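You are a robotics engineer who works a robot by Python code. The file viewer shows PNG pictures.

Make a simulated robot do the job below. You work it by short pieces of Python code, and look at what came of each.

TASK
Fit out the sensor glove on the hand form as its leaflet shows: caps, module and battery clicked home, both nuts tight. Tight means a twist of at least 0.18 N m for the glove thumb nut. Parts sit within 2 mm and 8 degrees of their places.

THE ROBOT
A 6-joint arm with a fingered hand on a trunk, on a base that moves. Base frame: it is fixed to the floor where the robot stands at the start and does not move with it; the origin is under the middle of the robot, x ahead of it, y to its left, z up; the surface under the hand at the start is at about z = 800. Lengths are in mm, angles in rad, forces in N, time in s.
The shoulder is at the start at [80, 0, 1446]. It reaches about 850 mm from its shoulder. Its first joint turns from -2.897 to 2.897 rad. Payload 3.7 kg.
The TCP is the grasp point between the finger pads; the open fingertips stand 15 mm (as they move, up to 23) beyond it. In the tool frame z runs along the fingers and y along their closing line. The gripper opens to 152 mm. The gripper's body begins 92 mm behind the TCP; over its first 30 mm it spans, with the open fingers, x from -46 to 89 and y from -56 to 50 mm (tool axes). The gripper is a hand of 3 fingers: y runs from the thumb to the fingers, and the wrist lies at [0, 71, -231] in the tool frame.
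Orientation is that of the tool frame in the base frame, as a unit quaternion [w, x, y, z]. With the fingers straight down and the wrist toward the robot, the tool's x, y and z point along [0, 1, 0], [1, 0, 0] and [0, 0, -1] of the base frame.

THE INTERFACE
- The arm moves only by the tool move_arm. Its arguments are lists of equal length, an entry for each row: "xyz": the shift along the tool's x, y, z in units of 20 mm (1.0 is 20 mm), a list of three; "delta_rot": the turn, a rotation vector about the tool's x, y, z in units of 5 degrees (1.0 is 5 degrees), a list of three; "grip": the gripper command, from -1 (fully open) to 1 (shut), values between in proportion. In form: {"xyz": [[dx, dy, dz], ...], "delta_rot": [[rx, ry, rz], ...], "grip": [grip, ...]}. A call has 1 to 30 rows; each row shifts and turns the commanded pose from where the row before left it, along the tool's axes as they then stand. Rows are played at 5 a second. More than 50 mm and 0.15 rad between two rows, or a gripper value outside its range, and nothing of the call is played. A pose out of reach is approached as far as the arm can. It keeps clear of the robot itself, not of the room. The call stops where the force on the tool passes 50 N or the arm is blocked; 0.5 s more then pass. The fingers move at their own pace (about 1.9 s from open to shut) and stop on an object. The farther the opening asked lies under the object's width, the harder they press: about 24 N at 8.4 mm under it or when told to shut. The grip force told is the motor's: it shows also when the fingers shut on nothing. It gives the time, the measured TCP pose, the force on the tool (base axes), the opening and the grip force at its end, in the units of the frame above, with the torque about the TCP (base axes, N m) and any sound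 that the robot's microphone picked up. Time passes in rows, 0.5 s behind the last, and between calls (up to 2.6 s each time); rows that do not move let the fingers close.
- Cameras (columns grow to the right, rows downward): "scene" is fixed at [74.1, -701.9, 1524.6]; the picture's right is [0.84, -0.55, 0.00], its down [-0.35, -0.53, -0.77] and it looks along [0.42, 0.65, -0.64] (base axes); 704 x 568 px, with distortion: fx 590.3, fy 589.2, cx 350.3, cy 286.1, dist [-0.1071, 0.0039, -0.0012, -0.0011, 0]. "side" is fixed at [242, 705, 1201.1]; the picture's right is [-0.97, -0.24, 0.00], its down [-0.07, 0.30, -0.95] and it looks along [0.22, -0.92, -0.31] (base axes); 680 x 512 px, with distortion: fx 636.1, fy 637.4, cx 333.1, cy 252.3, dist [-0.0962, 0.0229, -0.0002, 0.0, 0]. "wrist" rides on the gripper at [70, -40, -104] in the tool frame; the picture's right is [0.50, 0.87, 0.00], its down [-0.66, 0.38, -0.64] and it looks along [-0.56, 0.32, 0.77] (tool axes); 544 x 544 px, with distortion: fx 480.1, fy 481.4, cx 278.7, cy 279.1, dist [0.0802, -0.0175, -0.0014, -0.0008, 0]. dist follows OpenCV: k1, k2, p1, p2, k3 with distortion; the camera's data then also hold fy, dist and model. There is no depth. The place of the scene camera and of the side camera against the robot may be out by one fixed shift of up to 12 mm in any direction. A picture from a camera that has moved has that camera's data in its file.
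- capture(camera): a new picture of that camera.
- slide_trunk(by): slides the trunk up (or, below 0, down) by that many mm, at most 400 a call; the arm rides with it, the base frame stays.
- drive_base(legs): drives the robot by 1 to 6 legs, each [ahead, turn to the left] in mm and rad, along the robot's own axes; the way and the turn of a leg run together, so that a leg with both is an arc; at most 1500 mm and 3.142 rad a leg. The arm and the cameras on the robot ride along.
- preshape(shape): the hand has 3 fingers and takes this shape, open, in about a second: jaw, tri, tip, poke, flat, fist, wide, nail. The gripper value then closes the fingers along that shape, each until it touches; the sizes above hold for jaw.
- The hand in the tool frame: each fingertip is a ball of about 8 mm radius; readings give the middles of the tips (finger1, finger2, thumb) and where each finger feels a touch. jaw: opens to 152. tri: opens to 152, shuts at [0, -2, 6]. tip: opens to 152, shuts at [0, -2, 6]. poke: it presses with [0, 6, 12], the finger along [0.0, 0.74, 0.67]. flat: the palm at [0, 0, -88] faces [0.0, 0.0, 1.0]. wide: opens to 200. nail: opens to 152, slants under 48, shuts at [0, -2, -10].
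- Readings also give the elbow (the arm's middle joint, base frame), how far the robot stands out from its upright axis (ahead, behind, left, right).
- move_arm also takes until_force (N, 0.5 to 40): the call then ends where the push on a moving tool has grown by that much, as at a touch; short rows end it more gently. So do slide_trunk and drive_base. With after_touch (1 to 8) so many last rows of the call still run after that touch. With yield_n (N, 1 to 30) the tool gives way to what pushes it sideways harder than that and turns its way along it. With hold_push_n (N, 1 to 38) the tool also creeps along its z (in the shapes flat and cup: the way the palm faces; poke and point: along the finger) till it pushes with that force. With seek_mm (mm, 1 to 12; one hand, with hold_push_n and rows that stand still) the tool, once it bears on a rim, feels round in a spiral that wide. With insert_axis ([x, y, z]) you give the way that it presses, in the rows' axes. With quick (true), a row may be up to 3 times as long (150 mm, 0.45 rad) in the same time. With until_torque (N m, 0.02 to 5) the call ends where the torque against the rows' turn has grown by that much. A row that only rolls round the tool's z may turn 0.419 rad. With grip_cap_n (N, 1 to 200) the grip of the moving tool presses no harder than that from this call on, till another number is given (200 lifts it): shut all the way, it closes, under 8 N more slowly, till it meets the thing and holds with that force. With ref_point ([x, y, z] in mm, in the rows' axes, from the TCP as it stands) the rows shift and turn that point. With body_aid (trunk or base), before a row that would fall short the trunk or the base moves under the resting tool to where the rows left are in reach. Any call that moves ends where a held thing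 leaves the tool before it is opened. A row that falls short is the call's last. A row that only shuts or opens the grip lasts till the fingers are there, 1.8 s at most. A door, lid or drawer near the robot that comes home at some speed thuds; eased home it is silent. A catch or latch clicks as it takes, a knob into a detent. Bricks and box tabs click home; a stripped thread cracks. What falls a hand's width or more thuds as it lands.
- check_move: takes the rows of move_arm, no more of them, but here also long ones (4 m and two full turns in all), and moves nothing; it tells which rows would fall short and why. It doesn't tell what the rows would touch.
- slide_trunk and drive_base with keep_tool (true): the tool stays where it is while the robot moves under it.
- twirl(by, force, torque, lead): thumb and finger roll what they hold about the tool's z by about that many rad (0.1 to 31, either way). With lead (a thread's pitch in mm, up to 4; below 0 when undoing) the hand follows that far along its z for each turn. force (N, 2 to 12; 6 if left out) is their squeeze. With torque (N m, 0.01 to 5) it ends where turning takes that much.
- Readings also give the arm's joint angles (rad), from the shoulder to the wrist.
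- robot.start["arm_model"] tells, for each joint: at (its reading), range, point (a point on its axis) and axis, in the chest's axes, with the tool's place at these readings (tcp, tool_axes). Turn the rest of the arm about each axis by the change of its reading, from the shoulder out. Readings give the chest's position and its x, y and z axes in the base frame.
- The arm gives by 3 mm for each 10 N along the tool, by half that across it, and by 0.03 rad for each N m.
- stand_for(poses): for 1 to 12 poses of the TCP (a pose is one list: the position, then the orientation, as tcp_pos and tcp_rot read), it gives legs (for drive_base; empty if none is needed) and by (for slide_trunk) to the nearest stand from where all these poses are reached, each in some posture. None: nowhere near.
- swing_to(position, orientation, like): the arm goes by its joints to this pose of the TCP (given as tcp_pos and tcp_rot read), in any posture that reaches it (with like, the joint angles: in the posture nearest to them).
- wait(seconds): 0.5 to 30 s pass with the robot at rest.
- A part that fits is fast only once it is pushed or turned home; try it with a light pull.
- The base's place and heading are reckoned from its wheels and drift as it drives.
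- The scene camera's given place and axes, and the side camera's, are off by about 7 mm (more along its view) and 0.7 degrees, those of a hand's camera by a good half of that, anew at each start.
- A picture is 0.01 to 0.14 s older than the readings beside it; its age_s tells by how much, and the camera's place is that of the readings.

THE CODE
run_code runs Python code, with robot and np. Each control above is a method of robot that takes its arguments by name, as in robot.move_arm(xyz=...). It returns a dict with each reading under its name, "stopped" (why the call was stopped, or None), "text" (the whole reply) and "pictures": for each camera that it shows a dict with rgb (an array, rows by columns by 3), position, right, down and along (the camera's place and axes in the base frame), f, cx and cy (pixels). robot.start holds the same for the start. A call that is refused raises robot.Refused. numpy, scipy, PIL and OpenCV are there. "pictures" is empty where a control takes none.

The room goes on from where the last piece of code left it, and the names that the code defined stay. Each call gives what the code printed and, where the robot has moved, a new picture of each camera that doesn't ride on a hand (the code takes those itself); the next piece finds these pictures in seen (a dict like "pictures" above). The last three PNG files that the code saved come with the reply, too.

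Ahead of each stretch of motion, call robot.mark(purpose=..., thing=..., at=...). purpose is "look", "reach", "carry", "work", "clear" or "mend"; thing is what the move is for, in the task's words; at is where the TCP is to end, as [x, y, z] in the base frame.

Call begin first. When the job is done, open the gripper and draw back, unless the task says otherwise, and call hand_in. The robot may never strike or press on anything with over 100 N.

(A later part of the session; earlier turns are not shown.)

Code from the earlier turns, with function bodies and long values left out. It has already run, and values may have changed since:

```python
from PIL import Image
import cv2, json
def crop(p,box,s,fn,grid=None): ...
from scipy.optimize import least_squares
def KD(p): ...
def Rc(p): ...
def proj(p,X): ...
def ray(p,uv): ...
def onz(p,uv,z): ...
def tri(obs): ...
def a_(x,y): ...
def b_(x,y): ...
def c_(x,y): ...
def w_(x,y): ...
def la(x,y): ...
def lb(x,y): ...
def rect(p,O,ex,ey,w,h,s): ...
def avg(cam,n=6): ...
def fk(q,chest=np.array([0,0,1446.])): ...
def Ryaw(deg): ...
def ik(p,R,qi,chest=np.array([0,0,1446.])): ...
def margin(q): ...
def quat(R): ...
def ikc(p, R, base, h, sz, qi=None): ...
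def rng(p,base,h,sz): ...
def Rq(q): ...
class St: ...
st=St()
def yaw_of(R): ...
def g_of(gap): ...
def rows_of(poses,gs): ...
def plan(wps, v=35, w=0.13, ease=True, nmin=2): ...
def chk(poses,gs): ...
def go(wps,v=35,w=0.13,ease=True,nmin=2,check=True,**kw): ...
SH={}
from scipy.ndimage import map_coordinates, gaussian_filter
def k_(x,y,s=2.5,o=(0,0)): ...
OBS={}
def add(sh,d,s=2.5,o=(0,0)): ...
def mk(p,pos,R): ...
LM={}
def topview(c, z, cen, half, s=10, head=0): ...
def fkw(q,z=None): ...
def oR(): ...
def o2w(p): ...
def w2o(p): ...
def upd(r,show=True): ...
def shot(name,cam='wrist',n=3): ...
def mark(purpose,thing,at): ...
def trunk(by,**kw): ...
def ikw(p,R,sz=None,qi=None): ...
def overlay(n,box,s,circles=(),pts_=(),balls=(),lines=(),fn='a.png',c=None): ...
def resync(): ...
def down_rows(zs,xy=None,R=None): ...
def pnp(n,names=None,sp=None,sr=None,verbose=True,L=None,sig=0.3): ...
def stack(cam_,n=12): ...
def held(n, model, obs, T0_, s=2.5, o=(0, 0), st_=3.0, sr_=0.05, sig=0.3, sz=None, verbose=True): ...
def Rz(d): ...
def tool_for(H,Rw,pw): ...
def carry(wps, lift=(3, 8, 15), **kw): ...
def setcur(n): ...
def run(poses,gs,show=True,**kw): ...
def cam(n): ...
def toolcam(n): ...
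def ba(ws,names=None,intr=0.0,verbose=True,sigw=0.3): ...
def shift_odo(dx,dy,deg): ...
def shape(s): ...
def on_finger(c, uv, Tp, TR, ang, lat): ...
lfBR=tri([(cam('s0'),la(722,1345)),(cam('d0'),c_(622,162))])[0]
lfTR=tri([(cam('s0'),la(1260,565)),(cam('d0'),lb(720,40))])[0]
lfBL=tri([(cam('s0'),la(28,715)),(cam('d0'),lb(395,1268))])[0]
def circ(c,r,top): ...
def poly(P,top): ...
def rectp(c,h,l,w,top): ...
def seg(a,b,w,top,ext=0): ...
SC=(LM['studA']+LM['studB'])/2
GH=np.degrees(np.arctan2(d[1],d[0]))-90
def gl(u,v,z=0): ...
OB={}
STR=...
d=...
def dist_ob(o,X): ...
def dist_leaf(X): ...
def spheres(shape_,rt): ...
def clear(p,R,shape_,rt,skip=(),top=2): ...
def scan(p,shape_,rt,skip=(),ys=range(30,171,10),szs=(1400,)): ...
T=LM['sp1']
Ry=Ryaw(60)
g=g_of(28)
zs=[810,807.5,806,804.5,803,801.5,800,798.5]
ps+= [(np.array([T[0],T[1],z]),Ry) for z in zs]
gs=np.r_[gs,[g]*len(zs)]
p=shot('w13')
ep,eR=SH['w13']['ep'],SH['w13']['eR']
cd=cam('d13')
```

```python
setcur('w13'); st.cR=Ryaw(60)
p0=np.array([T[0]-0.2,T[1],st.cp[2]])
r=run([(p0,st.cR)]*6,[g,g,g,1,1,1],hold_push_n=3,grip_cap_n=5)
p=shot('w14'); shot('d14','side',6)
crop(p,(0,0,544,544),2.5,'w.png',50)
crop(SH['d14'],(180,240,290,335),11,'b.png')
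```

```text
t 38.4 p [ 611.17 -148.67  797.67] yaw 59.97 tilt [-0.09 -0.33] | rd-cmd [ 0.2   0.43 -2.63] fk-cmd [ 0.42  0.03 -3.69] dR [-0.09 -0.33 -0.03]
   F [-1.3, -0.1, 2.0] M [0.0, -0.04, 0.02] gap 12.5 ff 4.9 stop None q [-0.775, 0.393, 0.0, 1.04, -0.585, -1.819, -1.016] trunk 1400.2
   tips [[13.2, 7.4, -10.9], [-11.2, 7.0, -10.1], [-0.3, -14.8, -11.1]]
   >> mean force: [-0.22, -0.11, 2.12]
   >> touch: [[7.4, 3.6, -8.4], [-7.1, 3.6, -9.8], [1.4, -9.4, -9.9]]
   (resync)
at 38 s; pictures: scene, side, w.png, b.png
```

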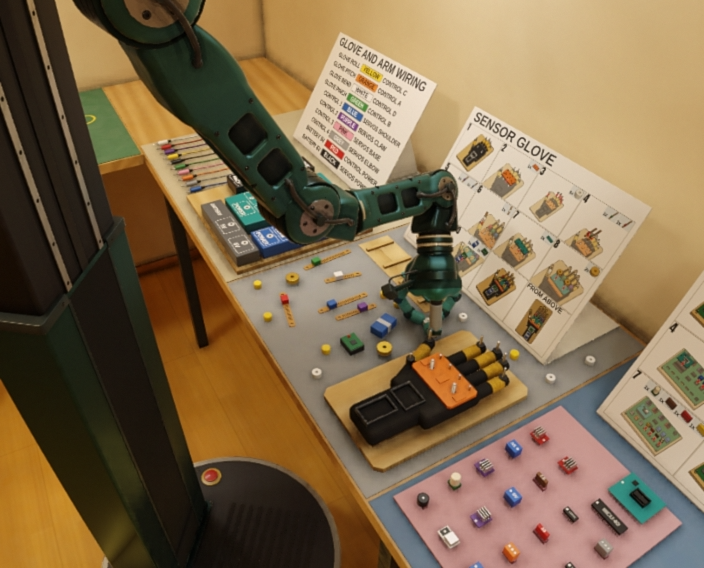

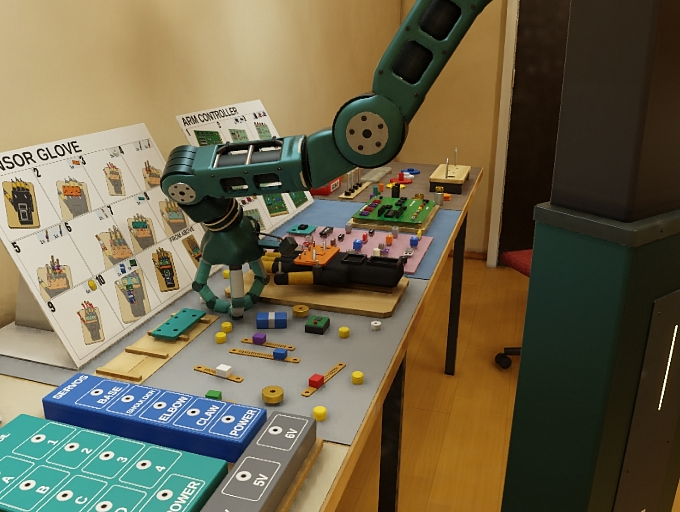

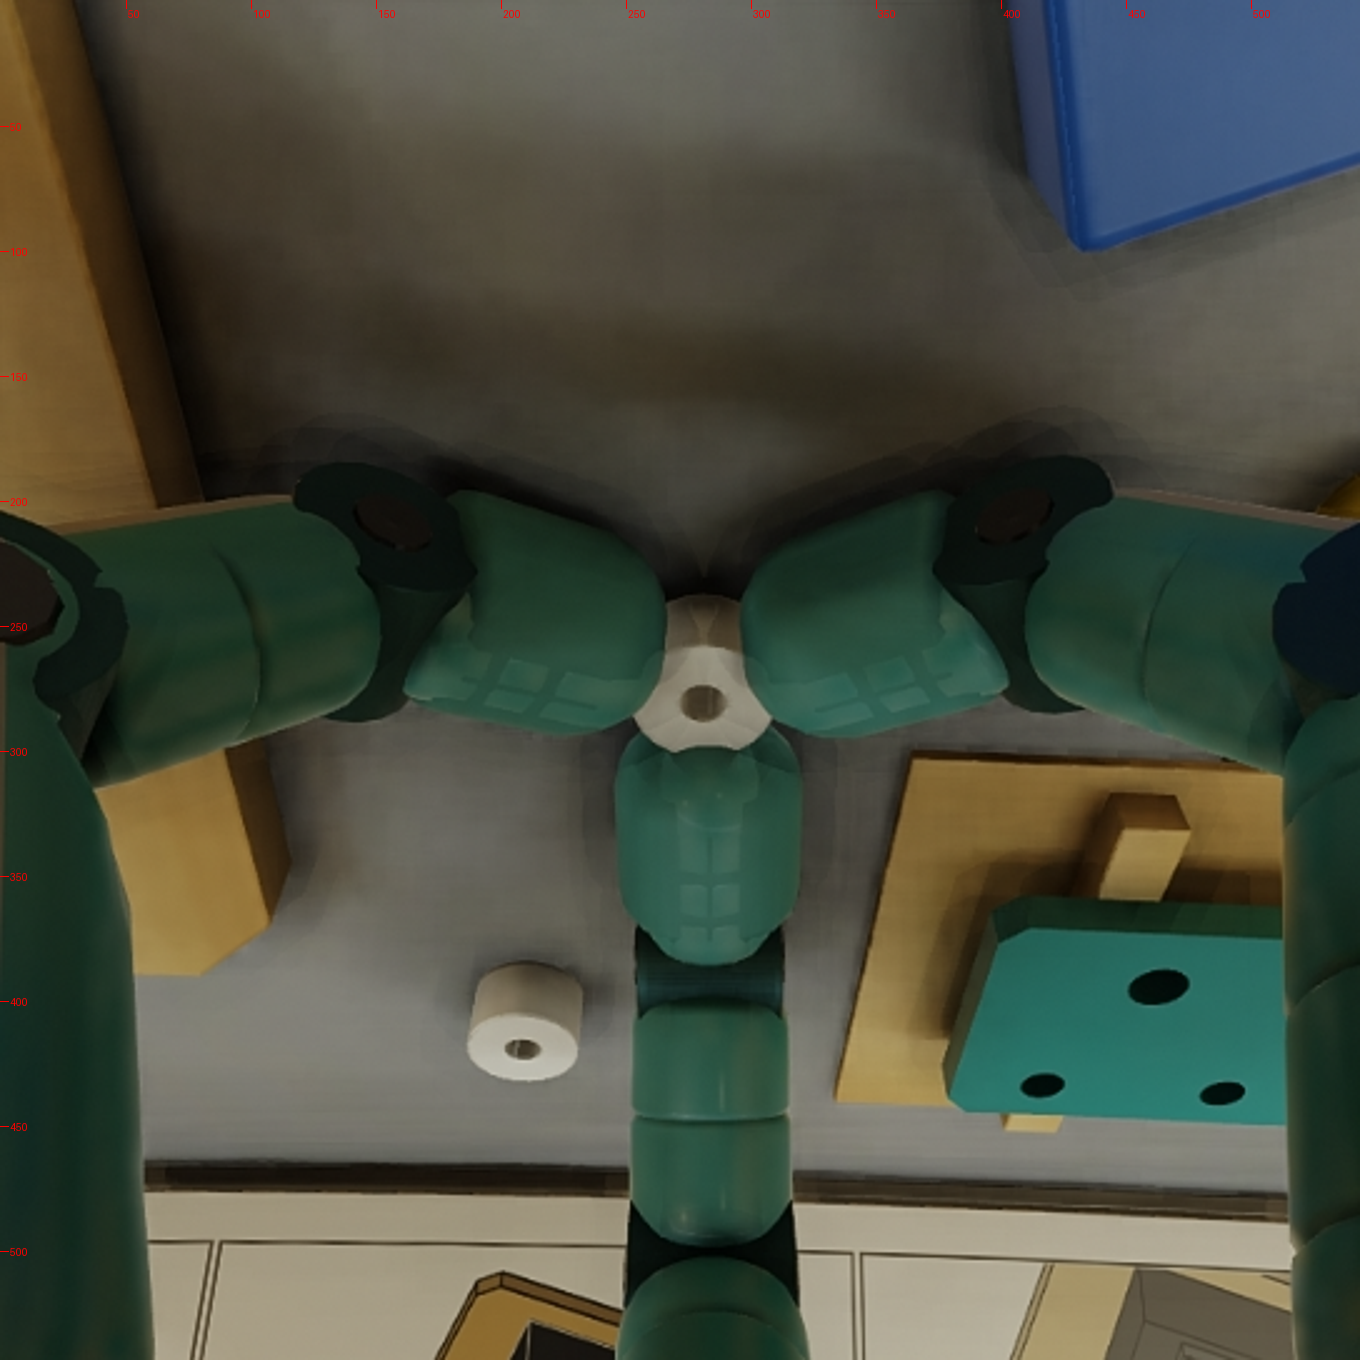

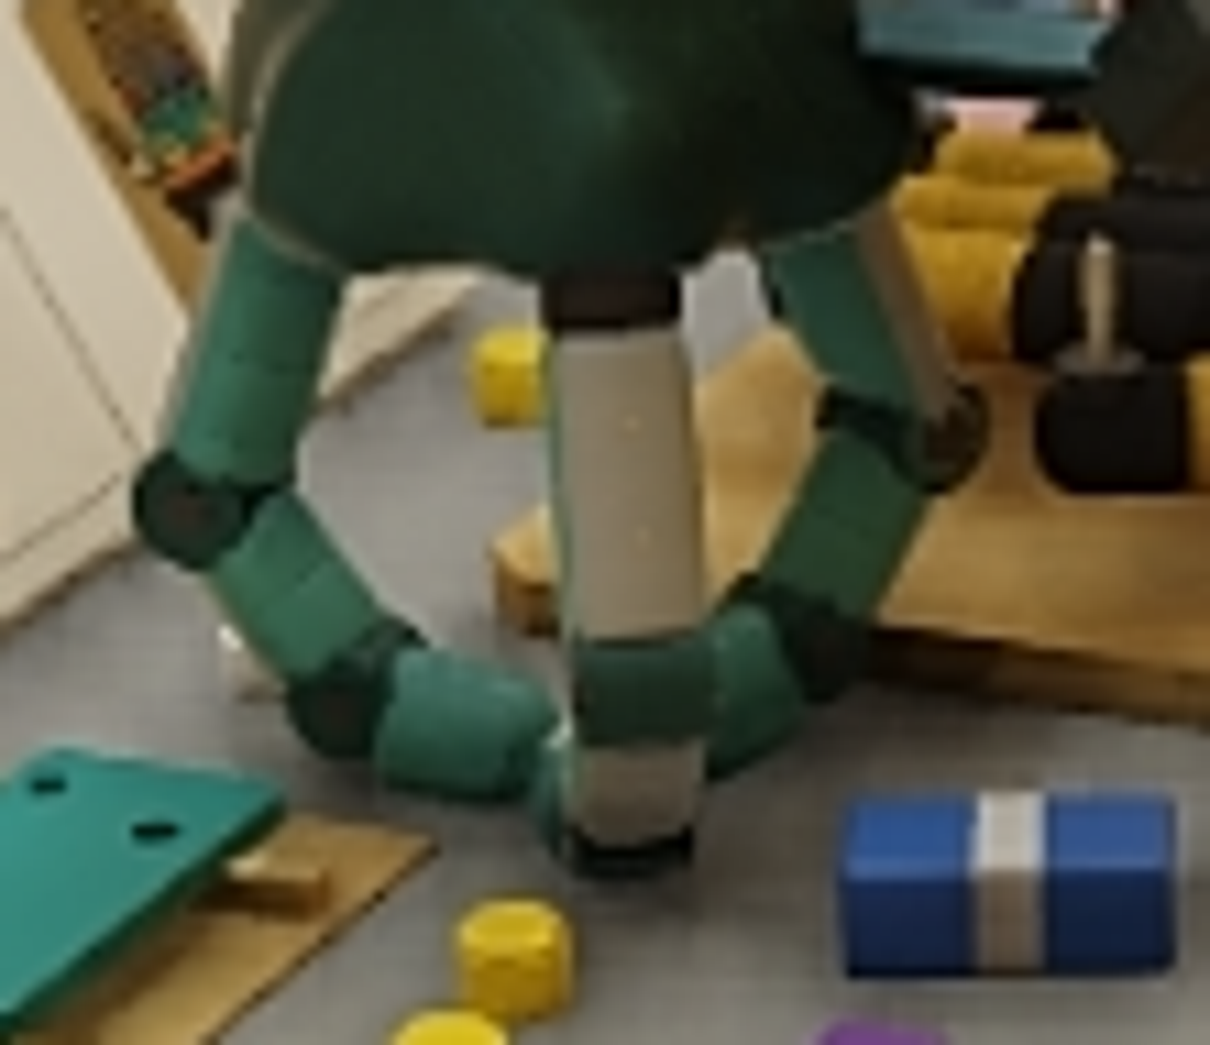

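```python
def fit_circle(c,X,r,search=4.0,n=48,free_r=True,ok=None,sign=0,chan=None,iters=(1,0.5,0.35),normal=None):
    # fit a level circle's rim; returns centre pixel, world centre, radius, support
    img=c['rgb'].astype(float); img=np.stack([gaussian_filter(img[...,i],0.6) for i in range(3)],-1)
    a=np.linspace(0,2*np.pi,n,endpoint=False); E=np.c_[np.cos(a),np.sin(a),0*a]
    Bx=np.eye(3) if normal is None else normal; E=E@Bx.T
    X=np.array(X,float).copy()
    for it in iters:
        uv=proj(c,X+r*E); nr=proj(c,X+(r+0.1)*E)-uv; tg=np.roll(uv,-1,0)-np.roll(uv,1,0); nn=np.c_[tg[:,1],-tg[:,0]]; nn/=np.linalg.norm(nn,axis=1,keepdims=True); nn*=np.sign((nn*nr).sum(1))[:,None]
        s=np.arange(-search*it-0.5,search*it+0.51,0.25); Pp=uv[:,None,:]+s[None,:,None]*nn[:,None,:]
        V=np.stack([map_coordinates(img[...,i],[Pp[...,1],Pp[...,0]],order=1,mode='nearest') for i in range(3)],-1)
        Gd=V[:,4:]-V[:,:-4]; sm=s[2:-2]
        if chan is not None: Gm=np.maximum(Gd@np.array(chan,float),0)
        else: Gm=np.linalg.norm(Gd,axis=2)
        j=Gm.argmax(1); good=(j>0)&(j<len(sm)-1); j=np.clip(j,1,len(sm)-2); ii=np.arange(n)
        y0,y1,y2=Gm[ii,j-1],Gm[ii,j],Gm[ii,j+1]; off=sm[j]+0.25*np.clip(0.5*(y0-y2)/(y0-2*y1+y2-1e-9),-1,1)
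        good&=(y1>5)&(uv.min(1)>2)&(uv.max(1)<c['rgb'].shape[1]-3)
        if ok is not None: good&=ok(uv,a)
        if good.sum()<8: return None
        Q=uv+off[:,None]*nn
        def f(x):
            e=((proj(c,X+Bx@np.array([x[0],x[1],0])+(r+x[2])*E)-Q)*nn).sum(1)[good]
            return np.r_[e,x[2]*(0.3 if free_r else 300)]
        res=least_squares(f,np.zeros(3),loss='cauchy',f_scale=0.35)
        X=X+Bx@np.array([res.x[0],res.x[1],0]); r=r+res.x[2]
    sup=(np.abs(res.fun[:-1])<0.5).sum()/n
    return proj(c,X)[0],X,r,sup
def find_tip(c,X,rad,search=7,u0=None):
    u=proj(c,X)[0] if u0 is None else u0
    if u.min()<8 or u.max()>535: return None
    dep=(np.array(X)-c['position'])@Rc(c)[:,2]; rp=rad*c['f']/dep
    m=c['rgb'].min(2).astype(float); D=gaussian_filter(m,rp*0.55)-gaussian_filter(m,rp*1.2)
    yy,xx=np.mgrid[:m.shape[0],:m.shape[1]]; msk=(xx-u[0])**2+(yy-u[1])**2<=search**2
    y,x=np.unravel_index(np.where(msk,D,-1e9).argmax(),D.shape)
    if (x-u[0])**2+(y-u[1])**2>(search-1)**2 or D[y,x]<9: return None
    dx=0.5*(D[y,x-1]-D[y,x+1])/(D[y,x-1]-2*D[y,x]+D[y,x+1]); dy=0.5*(D[y-1,x]-D[y+1,x])/(D[y-1,x]-2*D[y,x]+D[y+1,x])
    return np.array([x+dx,y+dy]),D[y,x]
for n in ['w8','w9','w10','w11']:
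    c=cam(n); out=[]
    for k in ['f1','f2','f3','f4','thumbtip','thumbbase','studA','studB']:
        t=find_tip(c,LM[k],2.3 if 'stud' in k else 1.3)
        if t is not None: out.append((k,(t[0]-proj(c,LM[k])[0]).round(1).tolist(),round(t[1]),'click' if n in OBS[k] else '?'))
    print(n,out)
    out=[]
    for k in ['f1f','f2f','thumbtipf','thumbbasef']:
        t=fit_circle(c,LM[k],6,search=2.5)
        if t is not None: out.append((k,(t[1]-LM[k])[:2].round(2).tolist(),round(t[2],2),round(t[3],2)))
    print('   ',out)
c=toolcam('w14')
print(fit_circle(c,[0,0,-10.8],2.2,search=4))
```

```text
w8 [('f1', [0.2, 0.7], 32, 'click'), ('f2', [0.5, 0.6], 36, 'click'), ('thumbtip', [-0.2, 1.1], 29, 'click')]
    [('f1f', [0.4, 0.95], np.float64(6.61), np.float64(0.52)), ('f2f', [0.64, 0.4], np.float64(6.86), np.float64(0.77)), ('thumbtipf', [-2.05, 0.83], np.float64(6.77), np.float64(0.31))]
w9 [('f1', [-0.3, 0.1], 35, 'click'), ('f2', [-0.4, 0.3], 50, 'click'), ('f3', [0.1, 0.7], 50, 'click'), ('thumbtip', [-0.0, 0.5], 26, 'click'), ('thumbbase', [1.2, 1.8], 15, '?'), ('studA', [0.9, 0.1], 14, '?'), ('studB', [-0.1, 0.6], 49, 'click')]
    [('f1f', [0.64, 0.83], np.float64(6.67), np.float64(0.56)), ('f2f', [0.63, 0.25], np.float64(6.88), np.float64(0.83)), ('thumbtipf', [0.55, 0.87], np.float64(6.7), np.float64(0.54))]
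w10 [('f1', [0.2, 0.6], 36, 'click'), ('f2', [0.6, -0.1], 37, 'click'), ('thumbtip', [-0.0, 0.4], 31, 'click'), ('thumbbase', [-1.1, 0.7], 53, 'click'), ('studA', [-0.1, 0.4], 54, 'click'), ('studB', [-0.5, -0.4], 40, 'click')]
    [('f1f', [-0.07, -0.7], np.float64(5.23), np.float64(0.35)), ('f2f', [0.55, 0.42], np.float64(6.89), np.float64(0.75)), ('thumbtipf', [0.59, 0.94], np.float64(6.7), np.float64(0.75)), ('thumbbasef', [-0.18, 0.22], np.float64(5.79), np.float64(0.27))]
w11 [('f1', [-0.1, 0.4], 33, 'click'), ('f2', [-0.0, -0.0], 36, 'click'), ('f3', [0.3, 1.0], 54, 'click'), ('thumbtip', [0.1, 0.9], 33, 'click'), ('thumbbase', [-0.0, 1.1], 59, 'click'), ('studA', [0.1, 0.8], 66, 'click'), ('studB', [-0.4, 0.3], 56, 'click')]
    [('f1f', [0.7, 0.56], np.float64(6.78), np.float64(0.83)), ('f2f', [0.49, 0.19], np.float64(6.84), np.float64(0.69)), ('thumbtipf', [0.42, 0.88], np.float64(6.73), np.float64(0.56)), ('thumbbasef', [0.16, 0.47], np.float64(6.14), np.float64(0.46))]
(array([280.76, 280.9 ]), array([  0.44,  -0.67, -10.8 ]), np.float64(2.4229703752655136), np.float64(0.9375))
at 38 s; pictures: none, as the robot has not moved
```

```python
TIPS={'f1':1.3,'f2':1.3,'f3':1.3,'f4':1.3,'thumbtip':1.3,'thumbbase':1.3,'studA':2.3,'studB':2.3,'gp1':1.3,'gp2':1.3,'gp3':1.3,'gp4':1.3}
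HOLES={'tealA':3.5,'tealB':3.5,'teal1':2.7,'teal2':2.7,'teal3':2.7,'teal4':2.7,'nut1':3.0,'nut2':3.0,'sp2':2.4,'sp3':2.4,'sp4':2.4,'sp5':2.4}
for k in ['blueL','blueR','purL','purR','whL','whR','redA','redB','grL','grR']: HOLES[k]=2.5
c=cam('w11')
for k in ['gp1','gp2','gp3','gp4']:
    LM[k]=onz(c,OBS[k]['w11'],864.2)
for n in ['w8','w9','w10','w11']:
    c=cam(n)
    for k in TIPS:
        if n in OBS[k] and not (n=='w9' and k=='studB'):
            t=find_tip(c,LM[k],TIPS[k],4)
            if t is not None: OBS[k][n]=tuple(t[0])
def loc(n,skip=(),verbose=True,search=8,only=None):
    p=SH[n]; p.pop('ep',None); p.pop('eR',None)
    for k in OBS: OBS[k].pop(n,None)
    for rnd,sr_ in enumerate((search,3.5)):
        c=cam(n); cand={}
        for k,rad in TIPS.items():
            if k in skip or (only and k not in only) or (LM[k]-c['position'])@Rc(c)[:,2]<40: continue
            t=find_tip(c,LM[k],rad,sr_)
            if t is not None and t[1]>18: cand[k]=t[0]
        for k,rad in HOLES.items():
            if k in skip or (only and k not in only) or (LM[k]-c['position'])@Rc(c)[:,2]<40: continue
            u=proj(c,LM[k])[0]
            if u.min()<12 or u.max()>532 or np.linalg.norm((LM[k]-c['position']))>330: continue
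            t=fit_circle(c,LM[k],rad,search=min(sr_,4.5),n=32)
            if t is not None and t[3]>0.6 and abs(t[2]-rad)<0.45: cand[k]=t[0]
        for k in OBS: OBS[k].pop(n,None)
        for k,u in cand.items(): OBS.setdefault(k,{})[n]=tuple(u)
        if not cand: print('no landmarks'); p['ep']=p['pp'].copy(); p['eR']=p['pR'].copy(); return []
        while True:
            pnp(n,names=list(cand),verbose=False,sp=0.7)
            e={k:np.linalg.norm(proj(cam(n),LM[k])[0]-u) for k,u in cand.items()}; k=max(e,key=e.get)
            if e[k]>1.6 and len(cand)>1: del cand[k]; del OBS[k][n]
            else: break
    pnp(n,names=list(cand),verbose=verbose,sp=0.7)
    if verbose: print('   used',list(cand))
    return list(cand)
del OB['sp1']
P=LM['f1']; Ry=Ryaw(68); Hs=np.array([0.44,-0.67,-10.5])
tp=np.r_[P[:2],P[2]+5+8.7]-Ry@Hs; print(tp, clear(tp-[0,0,14],Ry,'nail',20,['pin_f1']))
mark('carry','spacer',tp-[0,0,14])
carry([(st.cp+[0,-4,60],Ryaw(62),1),(tp+[-2,40,22],Ryaw(67),1),(tp+[0,3,8],Ry,1),(tp,Ry,1)],lift=(4,12,20),v=25)
p=shot('w15'); loc('w15')
crop(p,(0,0,544,544),2.2,'w.png',50)
```

```text
[ 618.35 -269.09  869.31] [(7.1, 'fing1'), (8.3, 'fing0')]
t 41.3 p [ 619.76 -269.51  869.68] yaw 67.81 tilt [-0.04  0.36] | rd-cmd [ 1.55 -0.1   0.69] fk-cmd [ 1.27 -0.73  0.05] dR [-0.04  0.36 -0.19]
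   F [0.4, 0.0, 0.3] M [-0.01, -0.01, -0.02] gap 12.2 ff 4.8 stop None q [-0.499, 0.393, 0.0, 1.316, -0.707, -1.792, -1.525] trunk 1400.2
   tips [[11.5, 7.6, -10.0], [-11.6, 7.0, -10.1], [-0.3, -14.8, -11.1]]
   >> touch: [[5.6, 2.4, -10.3], [-5.8, 1.9, -9.7], [1.1, -8.1, -10.8]]
no landmarks
at 41 s; pictures: scene, side, w.png
```

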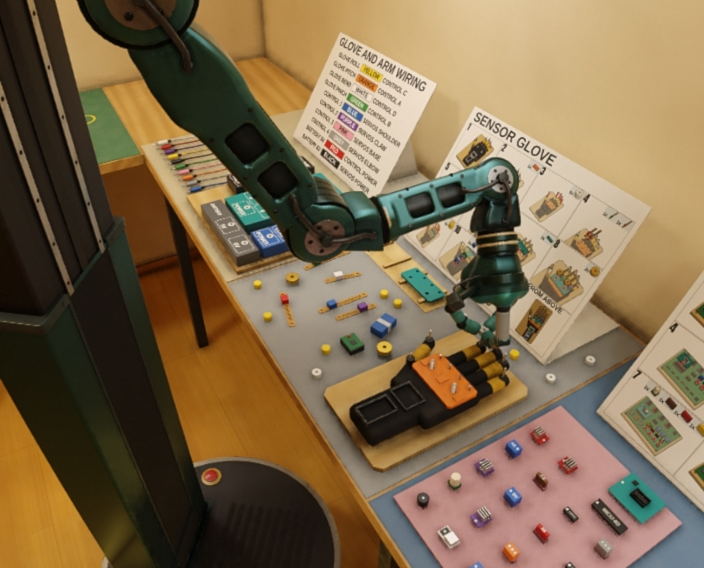

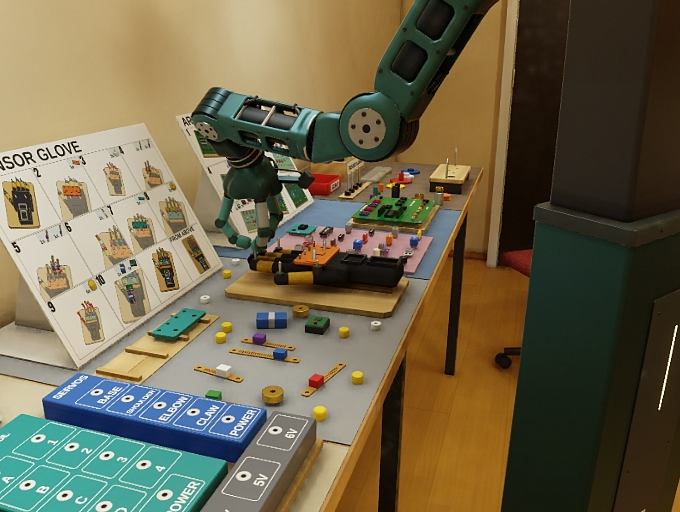

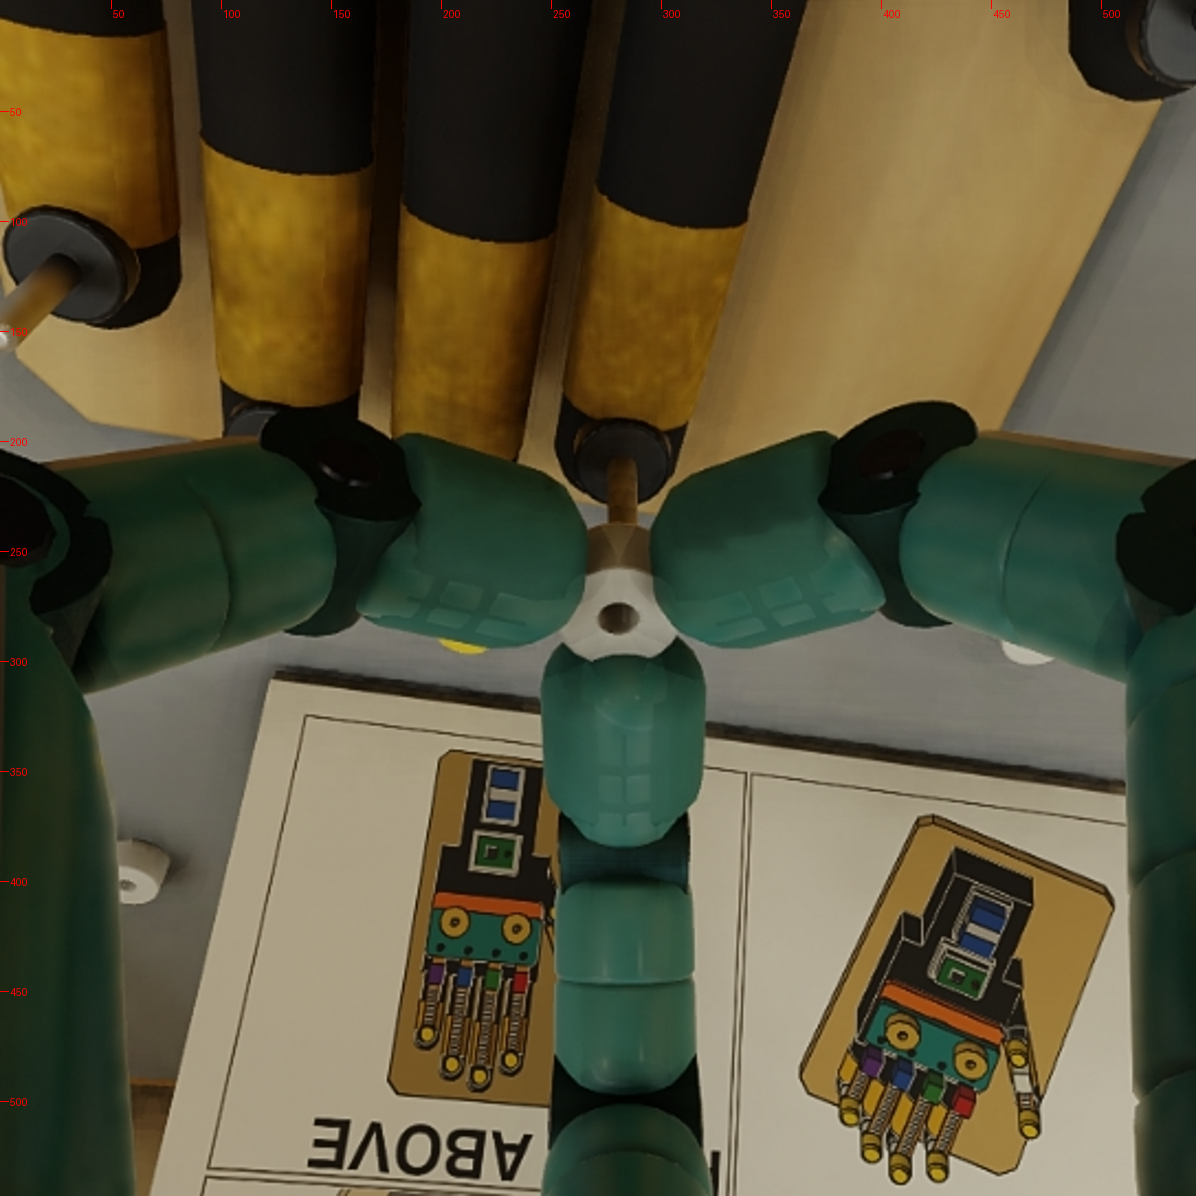

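```python
def gam(n,g=0.6):
    q=dict(SH[n]); q['rgb']=(255*(SH[n]['rgb']/255.)**g).astype(np.uint8); return q
a=crop(gam('w15'),(235,175,330,310),7,'a.png',10); b=crop(gam('w15'),(0,80,95,175),7,'a.png',10)
im=Image.new('RGB',(1330,945)); im.paste(a,(0,0)); im.paste(b,(665,0)); im.save('a.png')
c=cam('w15'); print(proj(c,[LM['f1f'],LM['f4f'],LM['f4'],LM['lf4'],LM['sp5']]))
```

```text
[[282.08 208.59]
 [ 28.9  117.49]
 [ -2.53 148.06]
 [340.41 350.93]
 [ 59.08 401.  ]]
at 41 s; pictures: a.png
```

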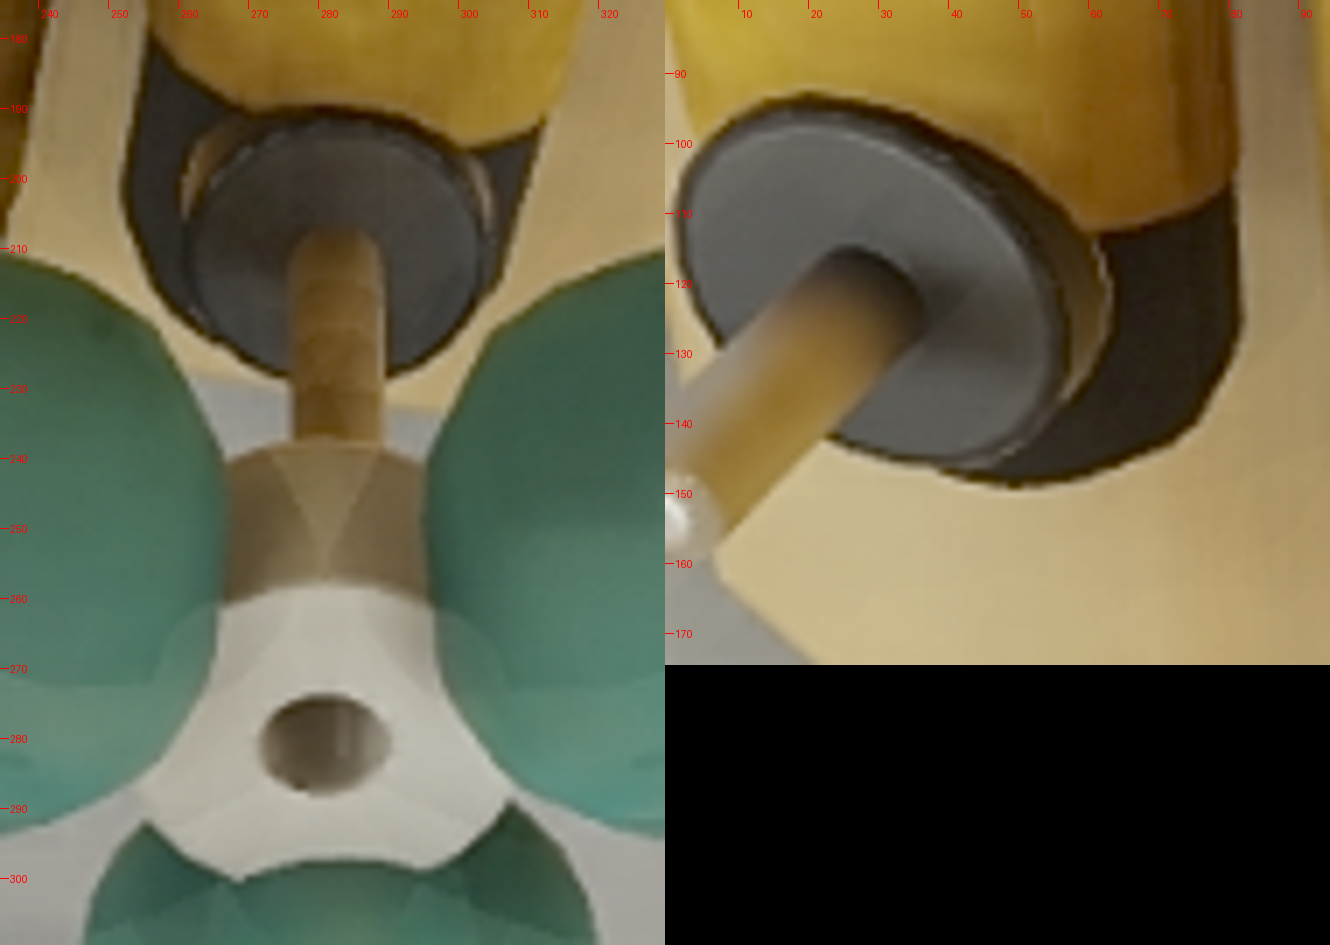

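```python
for k,u in dict(f1f=(282.5,210.8),f4f=(28.4,121.8),f4=(0.3,154.0),lf4=k_(748,773,2.2),sp5=k_(128,885,2.2)).items(): OBS.setdefault(k,{})['w15']=u
OBS['sp5']['s0']=b_(1377,245)
pnp('w15',names=['f1f','f4f','f4','lf4'],sp=0.7,sig=0.5)
c=cam('w15')
for k in ['f1f','f4f']:
    for r0 in (6.0,6.5):
        print(k,fit_circle(c,LM[k],r0,search=2.0))
t=fit_circle(toolcam('w15'),[0,0,-10.5],2.4,search=4); print(t)
ep,eR=SH['w15']['ep'],SH['w15']['eR']
hb=ep+eR@(t[1]+[0,0,8.7]); print('hole bottom',hb,'pin',LM['f1'],'offset',hb-LM['f1'])
top=ep+eR@t[1]
overlay('w15',(235,175,330,310),7,circles=[(LM['f1f'],6.2),(LM['f1f'],2),(top,2.4),(top,8),(hb,8)],fn='a.png',c=c)
```

```text
w15 pose [ 618.59 -269.7   869.96] yaw 67.75 d [-1.17 -0.19  0.28] [ 0.19 -0.14 -0.06] | ep-cmd [ 0.24 -0.6   0.65] rms 0.85 [('f4f', [1.8, 0.1]), ('f4', [-0.8, -0.9])]
f1f (array([282.47, 211.09]), array([ 617.64, -269.41,  847.04]), np.float64(6.2797449585542475), np.float64(0.4791666666666667))
f1f (array([281.28, 211.74]), array([ 617.92, -269.75,  847.04]), np.float64(6.703065603567007), np.float64(0.5208333333333334))
f4f (array([ 29.03, 121.52]), array([ 599.11, -340.83,  847.14]), np.float64(6.316245669515212), np.float64(0.8541666666666666))
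f4f (array([ 28.9 , 122.83]), array([ 599.48, -340.93,  847.14]), np.float64(6.645939460789693), np.float64(0.4791666666666667))
(array([280.79, 280.91]), array([  0.22,  -0.53, -10.5 ]), np.float64(2.4345549052603044), np.float64(0.9583333333333334))
hole bottom [ 618.19 -270.11  871.76] pin [ 617.69 -269.55  866.11] offset [ 0.5  -0.56  5.65]
at 41 s; pictures: a.png
```

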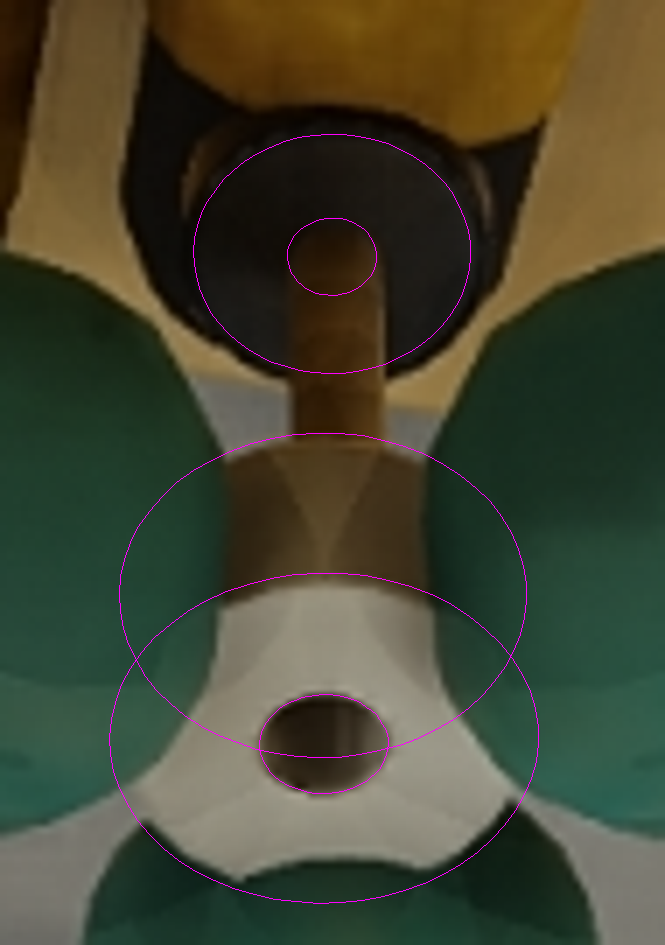

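```python
def insert(dxy,depth,step=2.0,force=2.5,first=1.5,g=None,R=None,**kw):
    p0=st.cp+np.r_[dxy,0]; R=st.cR if R is None else R
    hs=[first]+list(np.arange(first+step,depth-0.3,step))+[depth]
    ps=[(p0-[0,0,h],R) for h in hs]
    return run(ps,[st.g if g is None else g]*len(ps),until_force=force,**kw)
setcur('w15')
r=insert([-0.5,0.75],21.5)
p=shot('w16')
crop(gam('w16',0.75),(150,130,410,390),3.5,'w.png',20)
```

```text
t 42.8 p [ 617.89 -269.55  863.22] yaw 67.81 tilt [-0.04  0.36] | rd-cmd [-0.3  -0.52 14.74] fk-cmd [-0.11 -0.69 14.78] dR [-0.19  0.14  0.06]
   F [0.1, 0.8, 0.9] M [0.02, 0.02, -0.01] gap 12.5 ff 5.1 stop stopped in row 5: the force on the tool changed by as much as was asked; the commanded pose now lies on the row's line, as far along as the tool got q [-0.499, 0.389, 0.0, 1.299, -0.705, -1.777, -1.513] trunk 1400.2
   tips [[10.7, 6.1, -11.2], [-11.2, 5.6, -10.3], [-0.3, -14.8, -11.1]]
   >> touch: [[6.1, 1.8, -9.7], [-5.9, 2.8, -9.8], [0.5, -8.0, -11.2]]
   >> stopped in row 5: the force on the tool changed by as much as was asked; the commanded pose now lies on the row's line, as far along as the tool got
   (resync)
at 43 s; pictures: scene, side, w.png
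```

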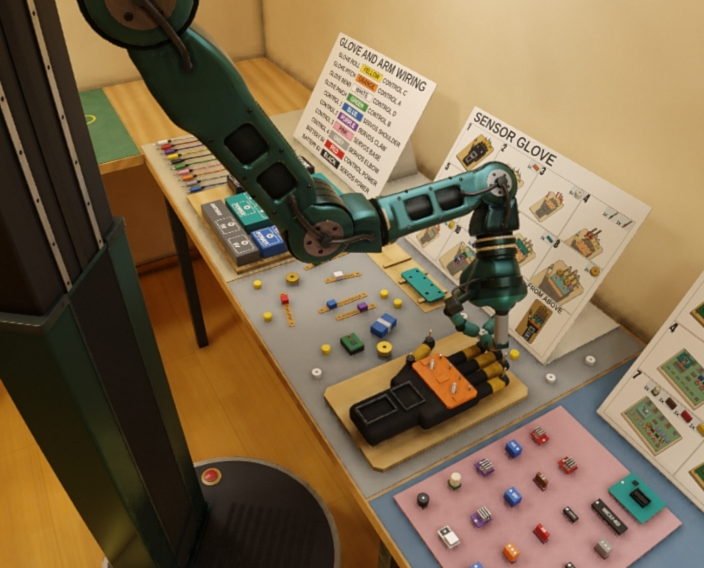

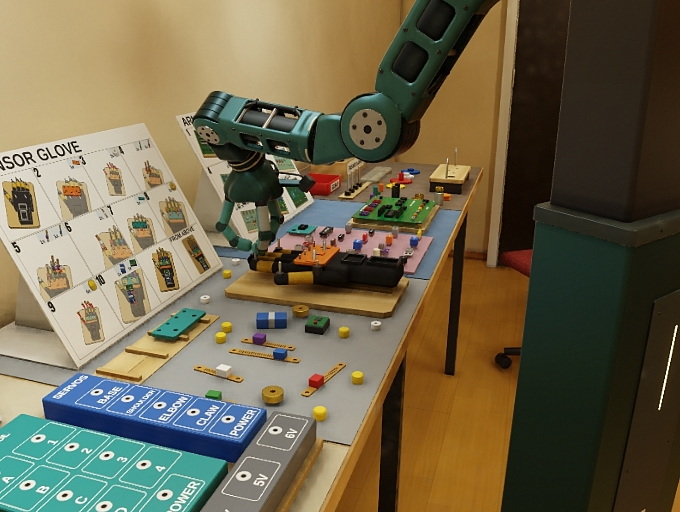

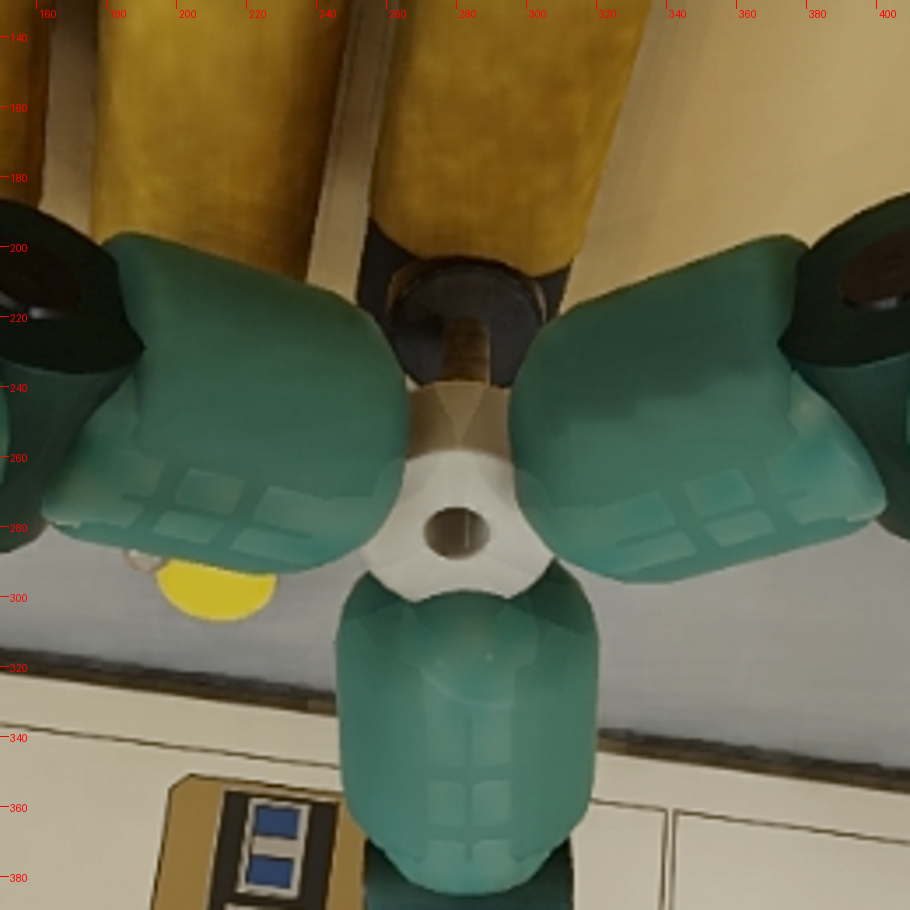

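```python
r=insert([-0.1,0.8],14.5,first=0.0,step=1.5,force=5)
p=shot('w17')
crop(gam('w17',0.75),(150,130,410,390),3.5,'w.png',20)
```

```text
t 45.5 p [ 618.21 -268.56  847.18] yaw 67.81 tilt [-0.04  0.36] | rd-cmd [ 0.62  0.48 -2.12] fk-cmd [ 0.21 -0.1  -0.95] dR [-0.19  0.14  0.06]
   F [0.3, 0.3, -0.2] M [-0.01, 0.0, -0.02] gap 11.4 ff 5.3 stop None q [-0.501, 0.391, 0.0, 1.237, -0.698, -1.733, -1.471] trunk 1400.2
   tips [[11.5, 6.8, -10.2], [-11.1, 6.7, -10.0], [-0.5, -14.5, -10.0]]
   >> touch: [[5.5, 1.7, -10.3], [-6.4, 2.7, -10.6], [1.4, -7.4, -9.6]]
at 45 s; pictures: scene, side, w.png
```

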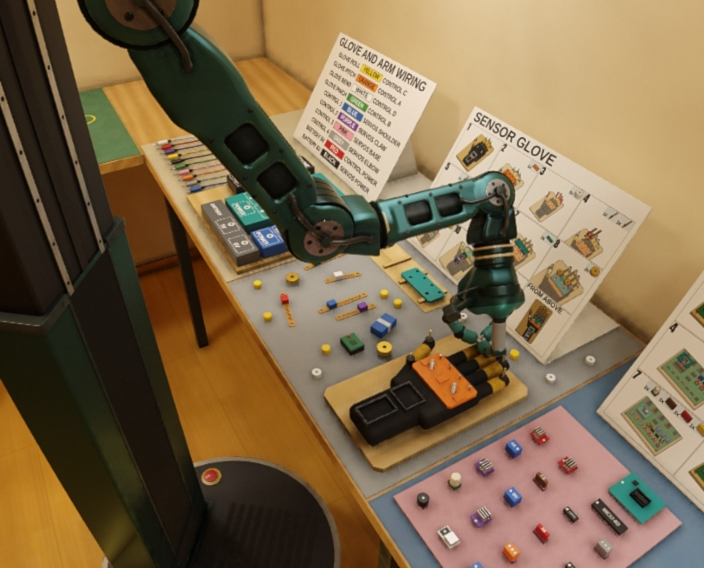

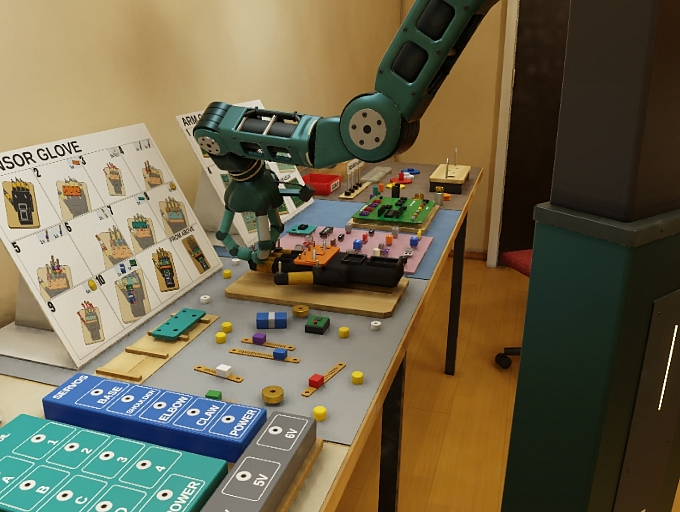

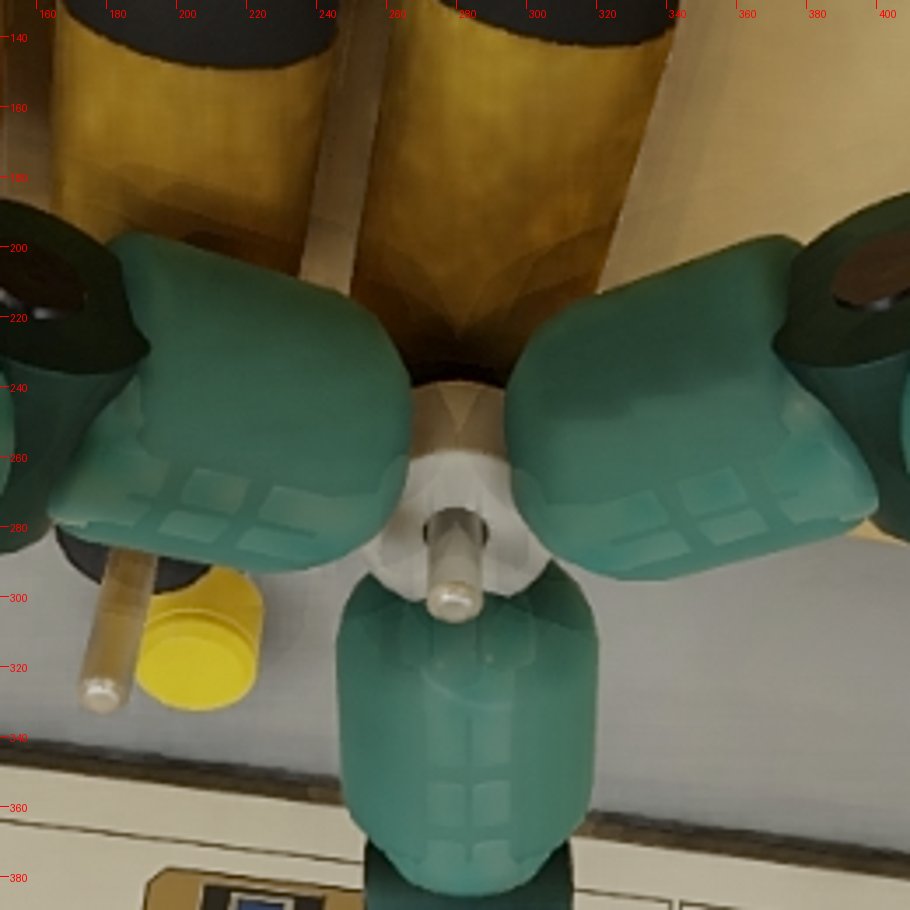

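```python
loc('w17')
OB['spf1']=circ(LM['f1'],7.5,855.8)
OBS['sp5']['w15']=k_(128,885,2.2); print(tri([(cam('s0'),OBS['sp5']['s0']),(cam('w15'),OBS['sp5']['w15'])]))
def spheres(shape_,rt):
    if shape_=='nail': F=[(rt+1.5,-9.2,10.3),(rt+12,-13,10.6),(rt+22,-16.8,10.5),(rt+31,-31,10),(rt+41,-45.6,10.5),((rt+80)/2,-68,10),(40,-91,12)]
    else: F=[(rt+2.5,5.7,10.5),(rt+10,-2,10.8),(rt+17,-10,11),(rt+22,-25,10),(rt+26,-42,11),((rt+66)/2,-66,10),(40,-91,12)]
    out=[]
    for a in (30,150,270):
        out+=[(r*np.cos(np.radians(a)),r*np.sin(np.radians(a)),z,R) for r,z,R in F]
    out+=[(0,0,-125,48),(70,-40,-112,22),(0,20,-165,40),(0,45,-200,42),(0,71,-231,45)]
    return np.array(out)
print('sp2'); scan([*LM['sp2'][:2],798.5],'nail',21.5,['sp2'],ys=range(50,171,10))
print('sp3'); scan([*LM['sp3'][:2],798.5],'nail',21.5,['sp3'],ys=range(60,171,10),szs=(1400,1446))
print('sp4'); scan([*LM['sp4'][:2],798.5],'nail',21.5,['sp4'],ys=range(40,151,10),szs=(1400,1340,1260))
print('sp5'); scan([*LM['sp5'][:2],798.5],'nail',21.5,['sp5'],ys=range(40,151,10),szs=(1260,1200,1140,1080))
```

```text
w17 pose [ 618.1  -268.59  847.71] yaw 67.76 d [-0.11 -0.02  0.53] [-0.09 -0.07 -0.05] | ep-cmd [ 0.31  0.16 -1.01] rms 0.25 []
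   used ['f1', 'f2', 'sp2']
(array([ 779.6 , -373.39,  809.81]), [array([-0. ,  0.1]), array([0. , 0.2])])
sp2
   50  1400:--  [(-7.2, 'board'), (-4.7, 'leaflet')]
   60  1400:ok  [(-7.2, 'board'), (-4.8, 'leaflet')]
   70  1400:ok  [(-4.4, 'board'), (-3.3, 'leaflet')]
   80  1400:ok  [(-0.2, 'leaflet'), (2.5, 'board')]
   90  1400:ok  [(3.8, 'leaflet'), (9.9, 'board')]
   100  1400:ok  [(7.9, 'leaflet'), (13.0, 'mat')]
   110  1400:ok  [(7.9, 'mat'), (12.9, 'leaflet')]
   120  1400:ok  [(5.3, 'mat'), (12.7, 'teal')]
   130  1400:ok  [(4.2, 'mat'), (7.0, 'teal')]
   140  1400:ok  [(1.8, 'board'), (3.8, 'mat')]
   150  1400:ok  [(-4.3, 'board'), (0.5, 'leaflet')]
   160  1400:ok  [(-7.2, 'board'), (-2.9, 'leaflet')]
   170  1400:--  [(-7.2, 'board'), (-4.7, 'leaflet')]
sp3
   60  1400:--  1446:ok  [(2.6, 'board'), (14.5, 'mod')]
   70  1400:ok  1446:ok  [(-3.7, 'board'), (12.2, 'cap3')]
   80  1400:ok  1446:ok  [(-7.2, 'board'), (5.0, 'cap3')]
   90  1400:ok  1446:ok  [(-7.2, 'board'), (-1.2, 'cap3')]
   100  1400:ok  1446:ok  [(-7.2, 'board'), (-4.6, 'cap3')]
   110  1400:ok  1446:ok  [(-7.2, 'board'), (-3.7, 'cap3')]
   120  1400:ok  1446:ok  [(-5.8, 'board'), (1.2, 'cap3')]
   130  1400:ok  1446:ok  [(-1.8, 'board'), (8.1, 'cap3')]
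   140  1400:ok  1446:ok  [(3.6, 'board'), (15.4, 'cap3')]
   150  1400:ok  1446:ok  [(9.9, 'board'), (22.2, 'cap3')]
   160  1400:ok  1446:ok  [(16.9, 'board'), (25.4, 'mod')]
   170  1400:--  1446:--  [(9.7, 'board'), (19.0, 'mod')]
sp4
   40  1400:--  1340:--  1260:ok  [(7.7, 'leaflet'), (10.2, 'cap6')]
   50  1400:--  1340:--  1260:ok  [(11.7, 'leaflet'), (12.1, 'cap6')]
   60  1400:--  1340:--  1260:ok  [(14.0, 'leaflet'), (14.7, 'fing1')]
   70  1400:--  1340:--  1260:ok  [(5.2, 'leaflet'), (8.4, 'fing1')]
   80  1400:--  1340:ok  1260:ok  [(-3.1, 'leaflet'), (6.2, 'fing2')]
   90  1400:--  1340:ok  1260:ok  [(-6.5, 'leaflet'), (0.7, 'fing2')]
   100  1400:--  1340:ok  1260:ok  [(-3.7, 'leaflet'), (0.5, 'board')]
   110  1400:ok  1340:ok  1260:ok  [(-10.6, 'leaflet'), (-0.9, 'board')]
   120  1400:ok  1340:ok  1260:ok  [(-11.6, 'leaflet'), (-0.5, 'board')]
   130  1400:ok  1340:ok  1260:ok  [(-6.2, 'leaflet'), (4.3, 'board')]
   140  1400:ok  1340:ok  1260:ok  [(-0.8, 'leaflet'), (10.7, 'board')]
   150  1400:--  1340:--  1260:--  [(3.8, 'leaflet'), (11.6, 'cap6')]
sp5
   40  1260:--  1200:--  1140:--  1080:--  [(-44.5, 'leaflet'), (47.7, 'sp4')]
   50  1260:--  1200:--  1140:--  1080:--  [(-36.4, 'leaflet'), (55.1, 'sp4')]
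   60  1260:--  1200:--  1140:--  1080:--  [(-29.7, 'leaflet'), (52.7, 'sp4')]
   70  1260:--  1200:--  1140:--  1080:--  [(-24.4, 'leaflet'), (45.4, 'sp4')]
   80  1260:--  1200:--  1140:ok  1080:ok  [(-23.2, 'leaflet'), (38.6, 'sp4')]
   90  1260:--  1200:--  1140:ok  1080:ok  [(-21.2, 'leaflet'), (32.1, 'sp4')]
   100  1260:--  1200:ok  1140:ok  1080:ok  [(-18.6, 'leaflet'), (26.9, 'sp4')]
   110  1260:--  1200:ok  1140:ok  1080:ok  [(-15.7, 'leaflet'), (24.3, 'sp4')]
   120  1260:ok  1200:ok  1140:ok  1080:ok  [(-15.4, 'leaflet'), (24.8, 'sp4')]
   130  1260:ok  1200:ok  1140:ok  1080:ok  [(-15.4, 'leaflet'), (28.3, 'sp4')]
   140  1260:ok  1200:ok  1140:ok  1080:ok  [(-15.4, 'leaflet'), (34.1, 'sp4')]
   150  1260:--  1200:--  1140:--  1080:--  [(-15.4, 'leaflet'), (40.7, 'sp4')]
at 45 s; pictures: none, as the robot has not moved
```

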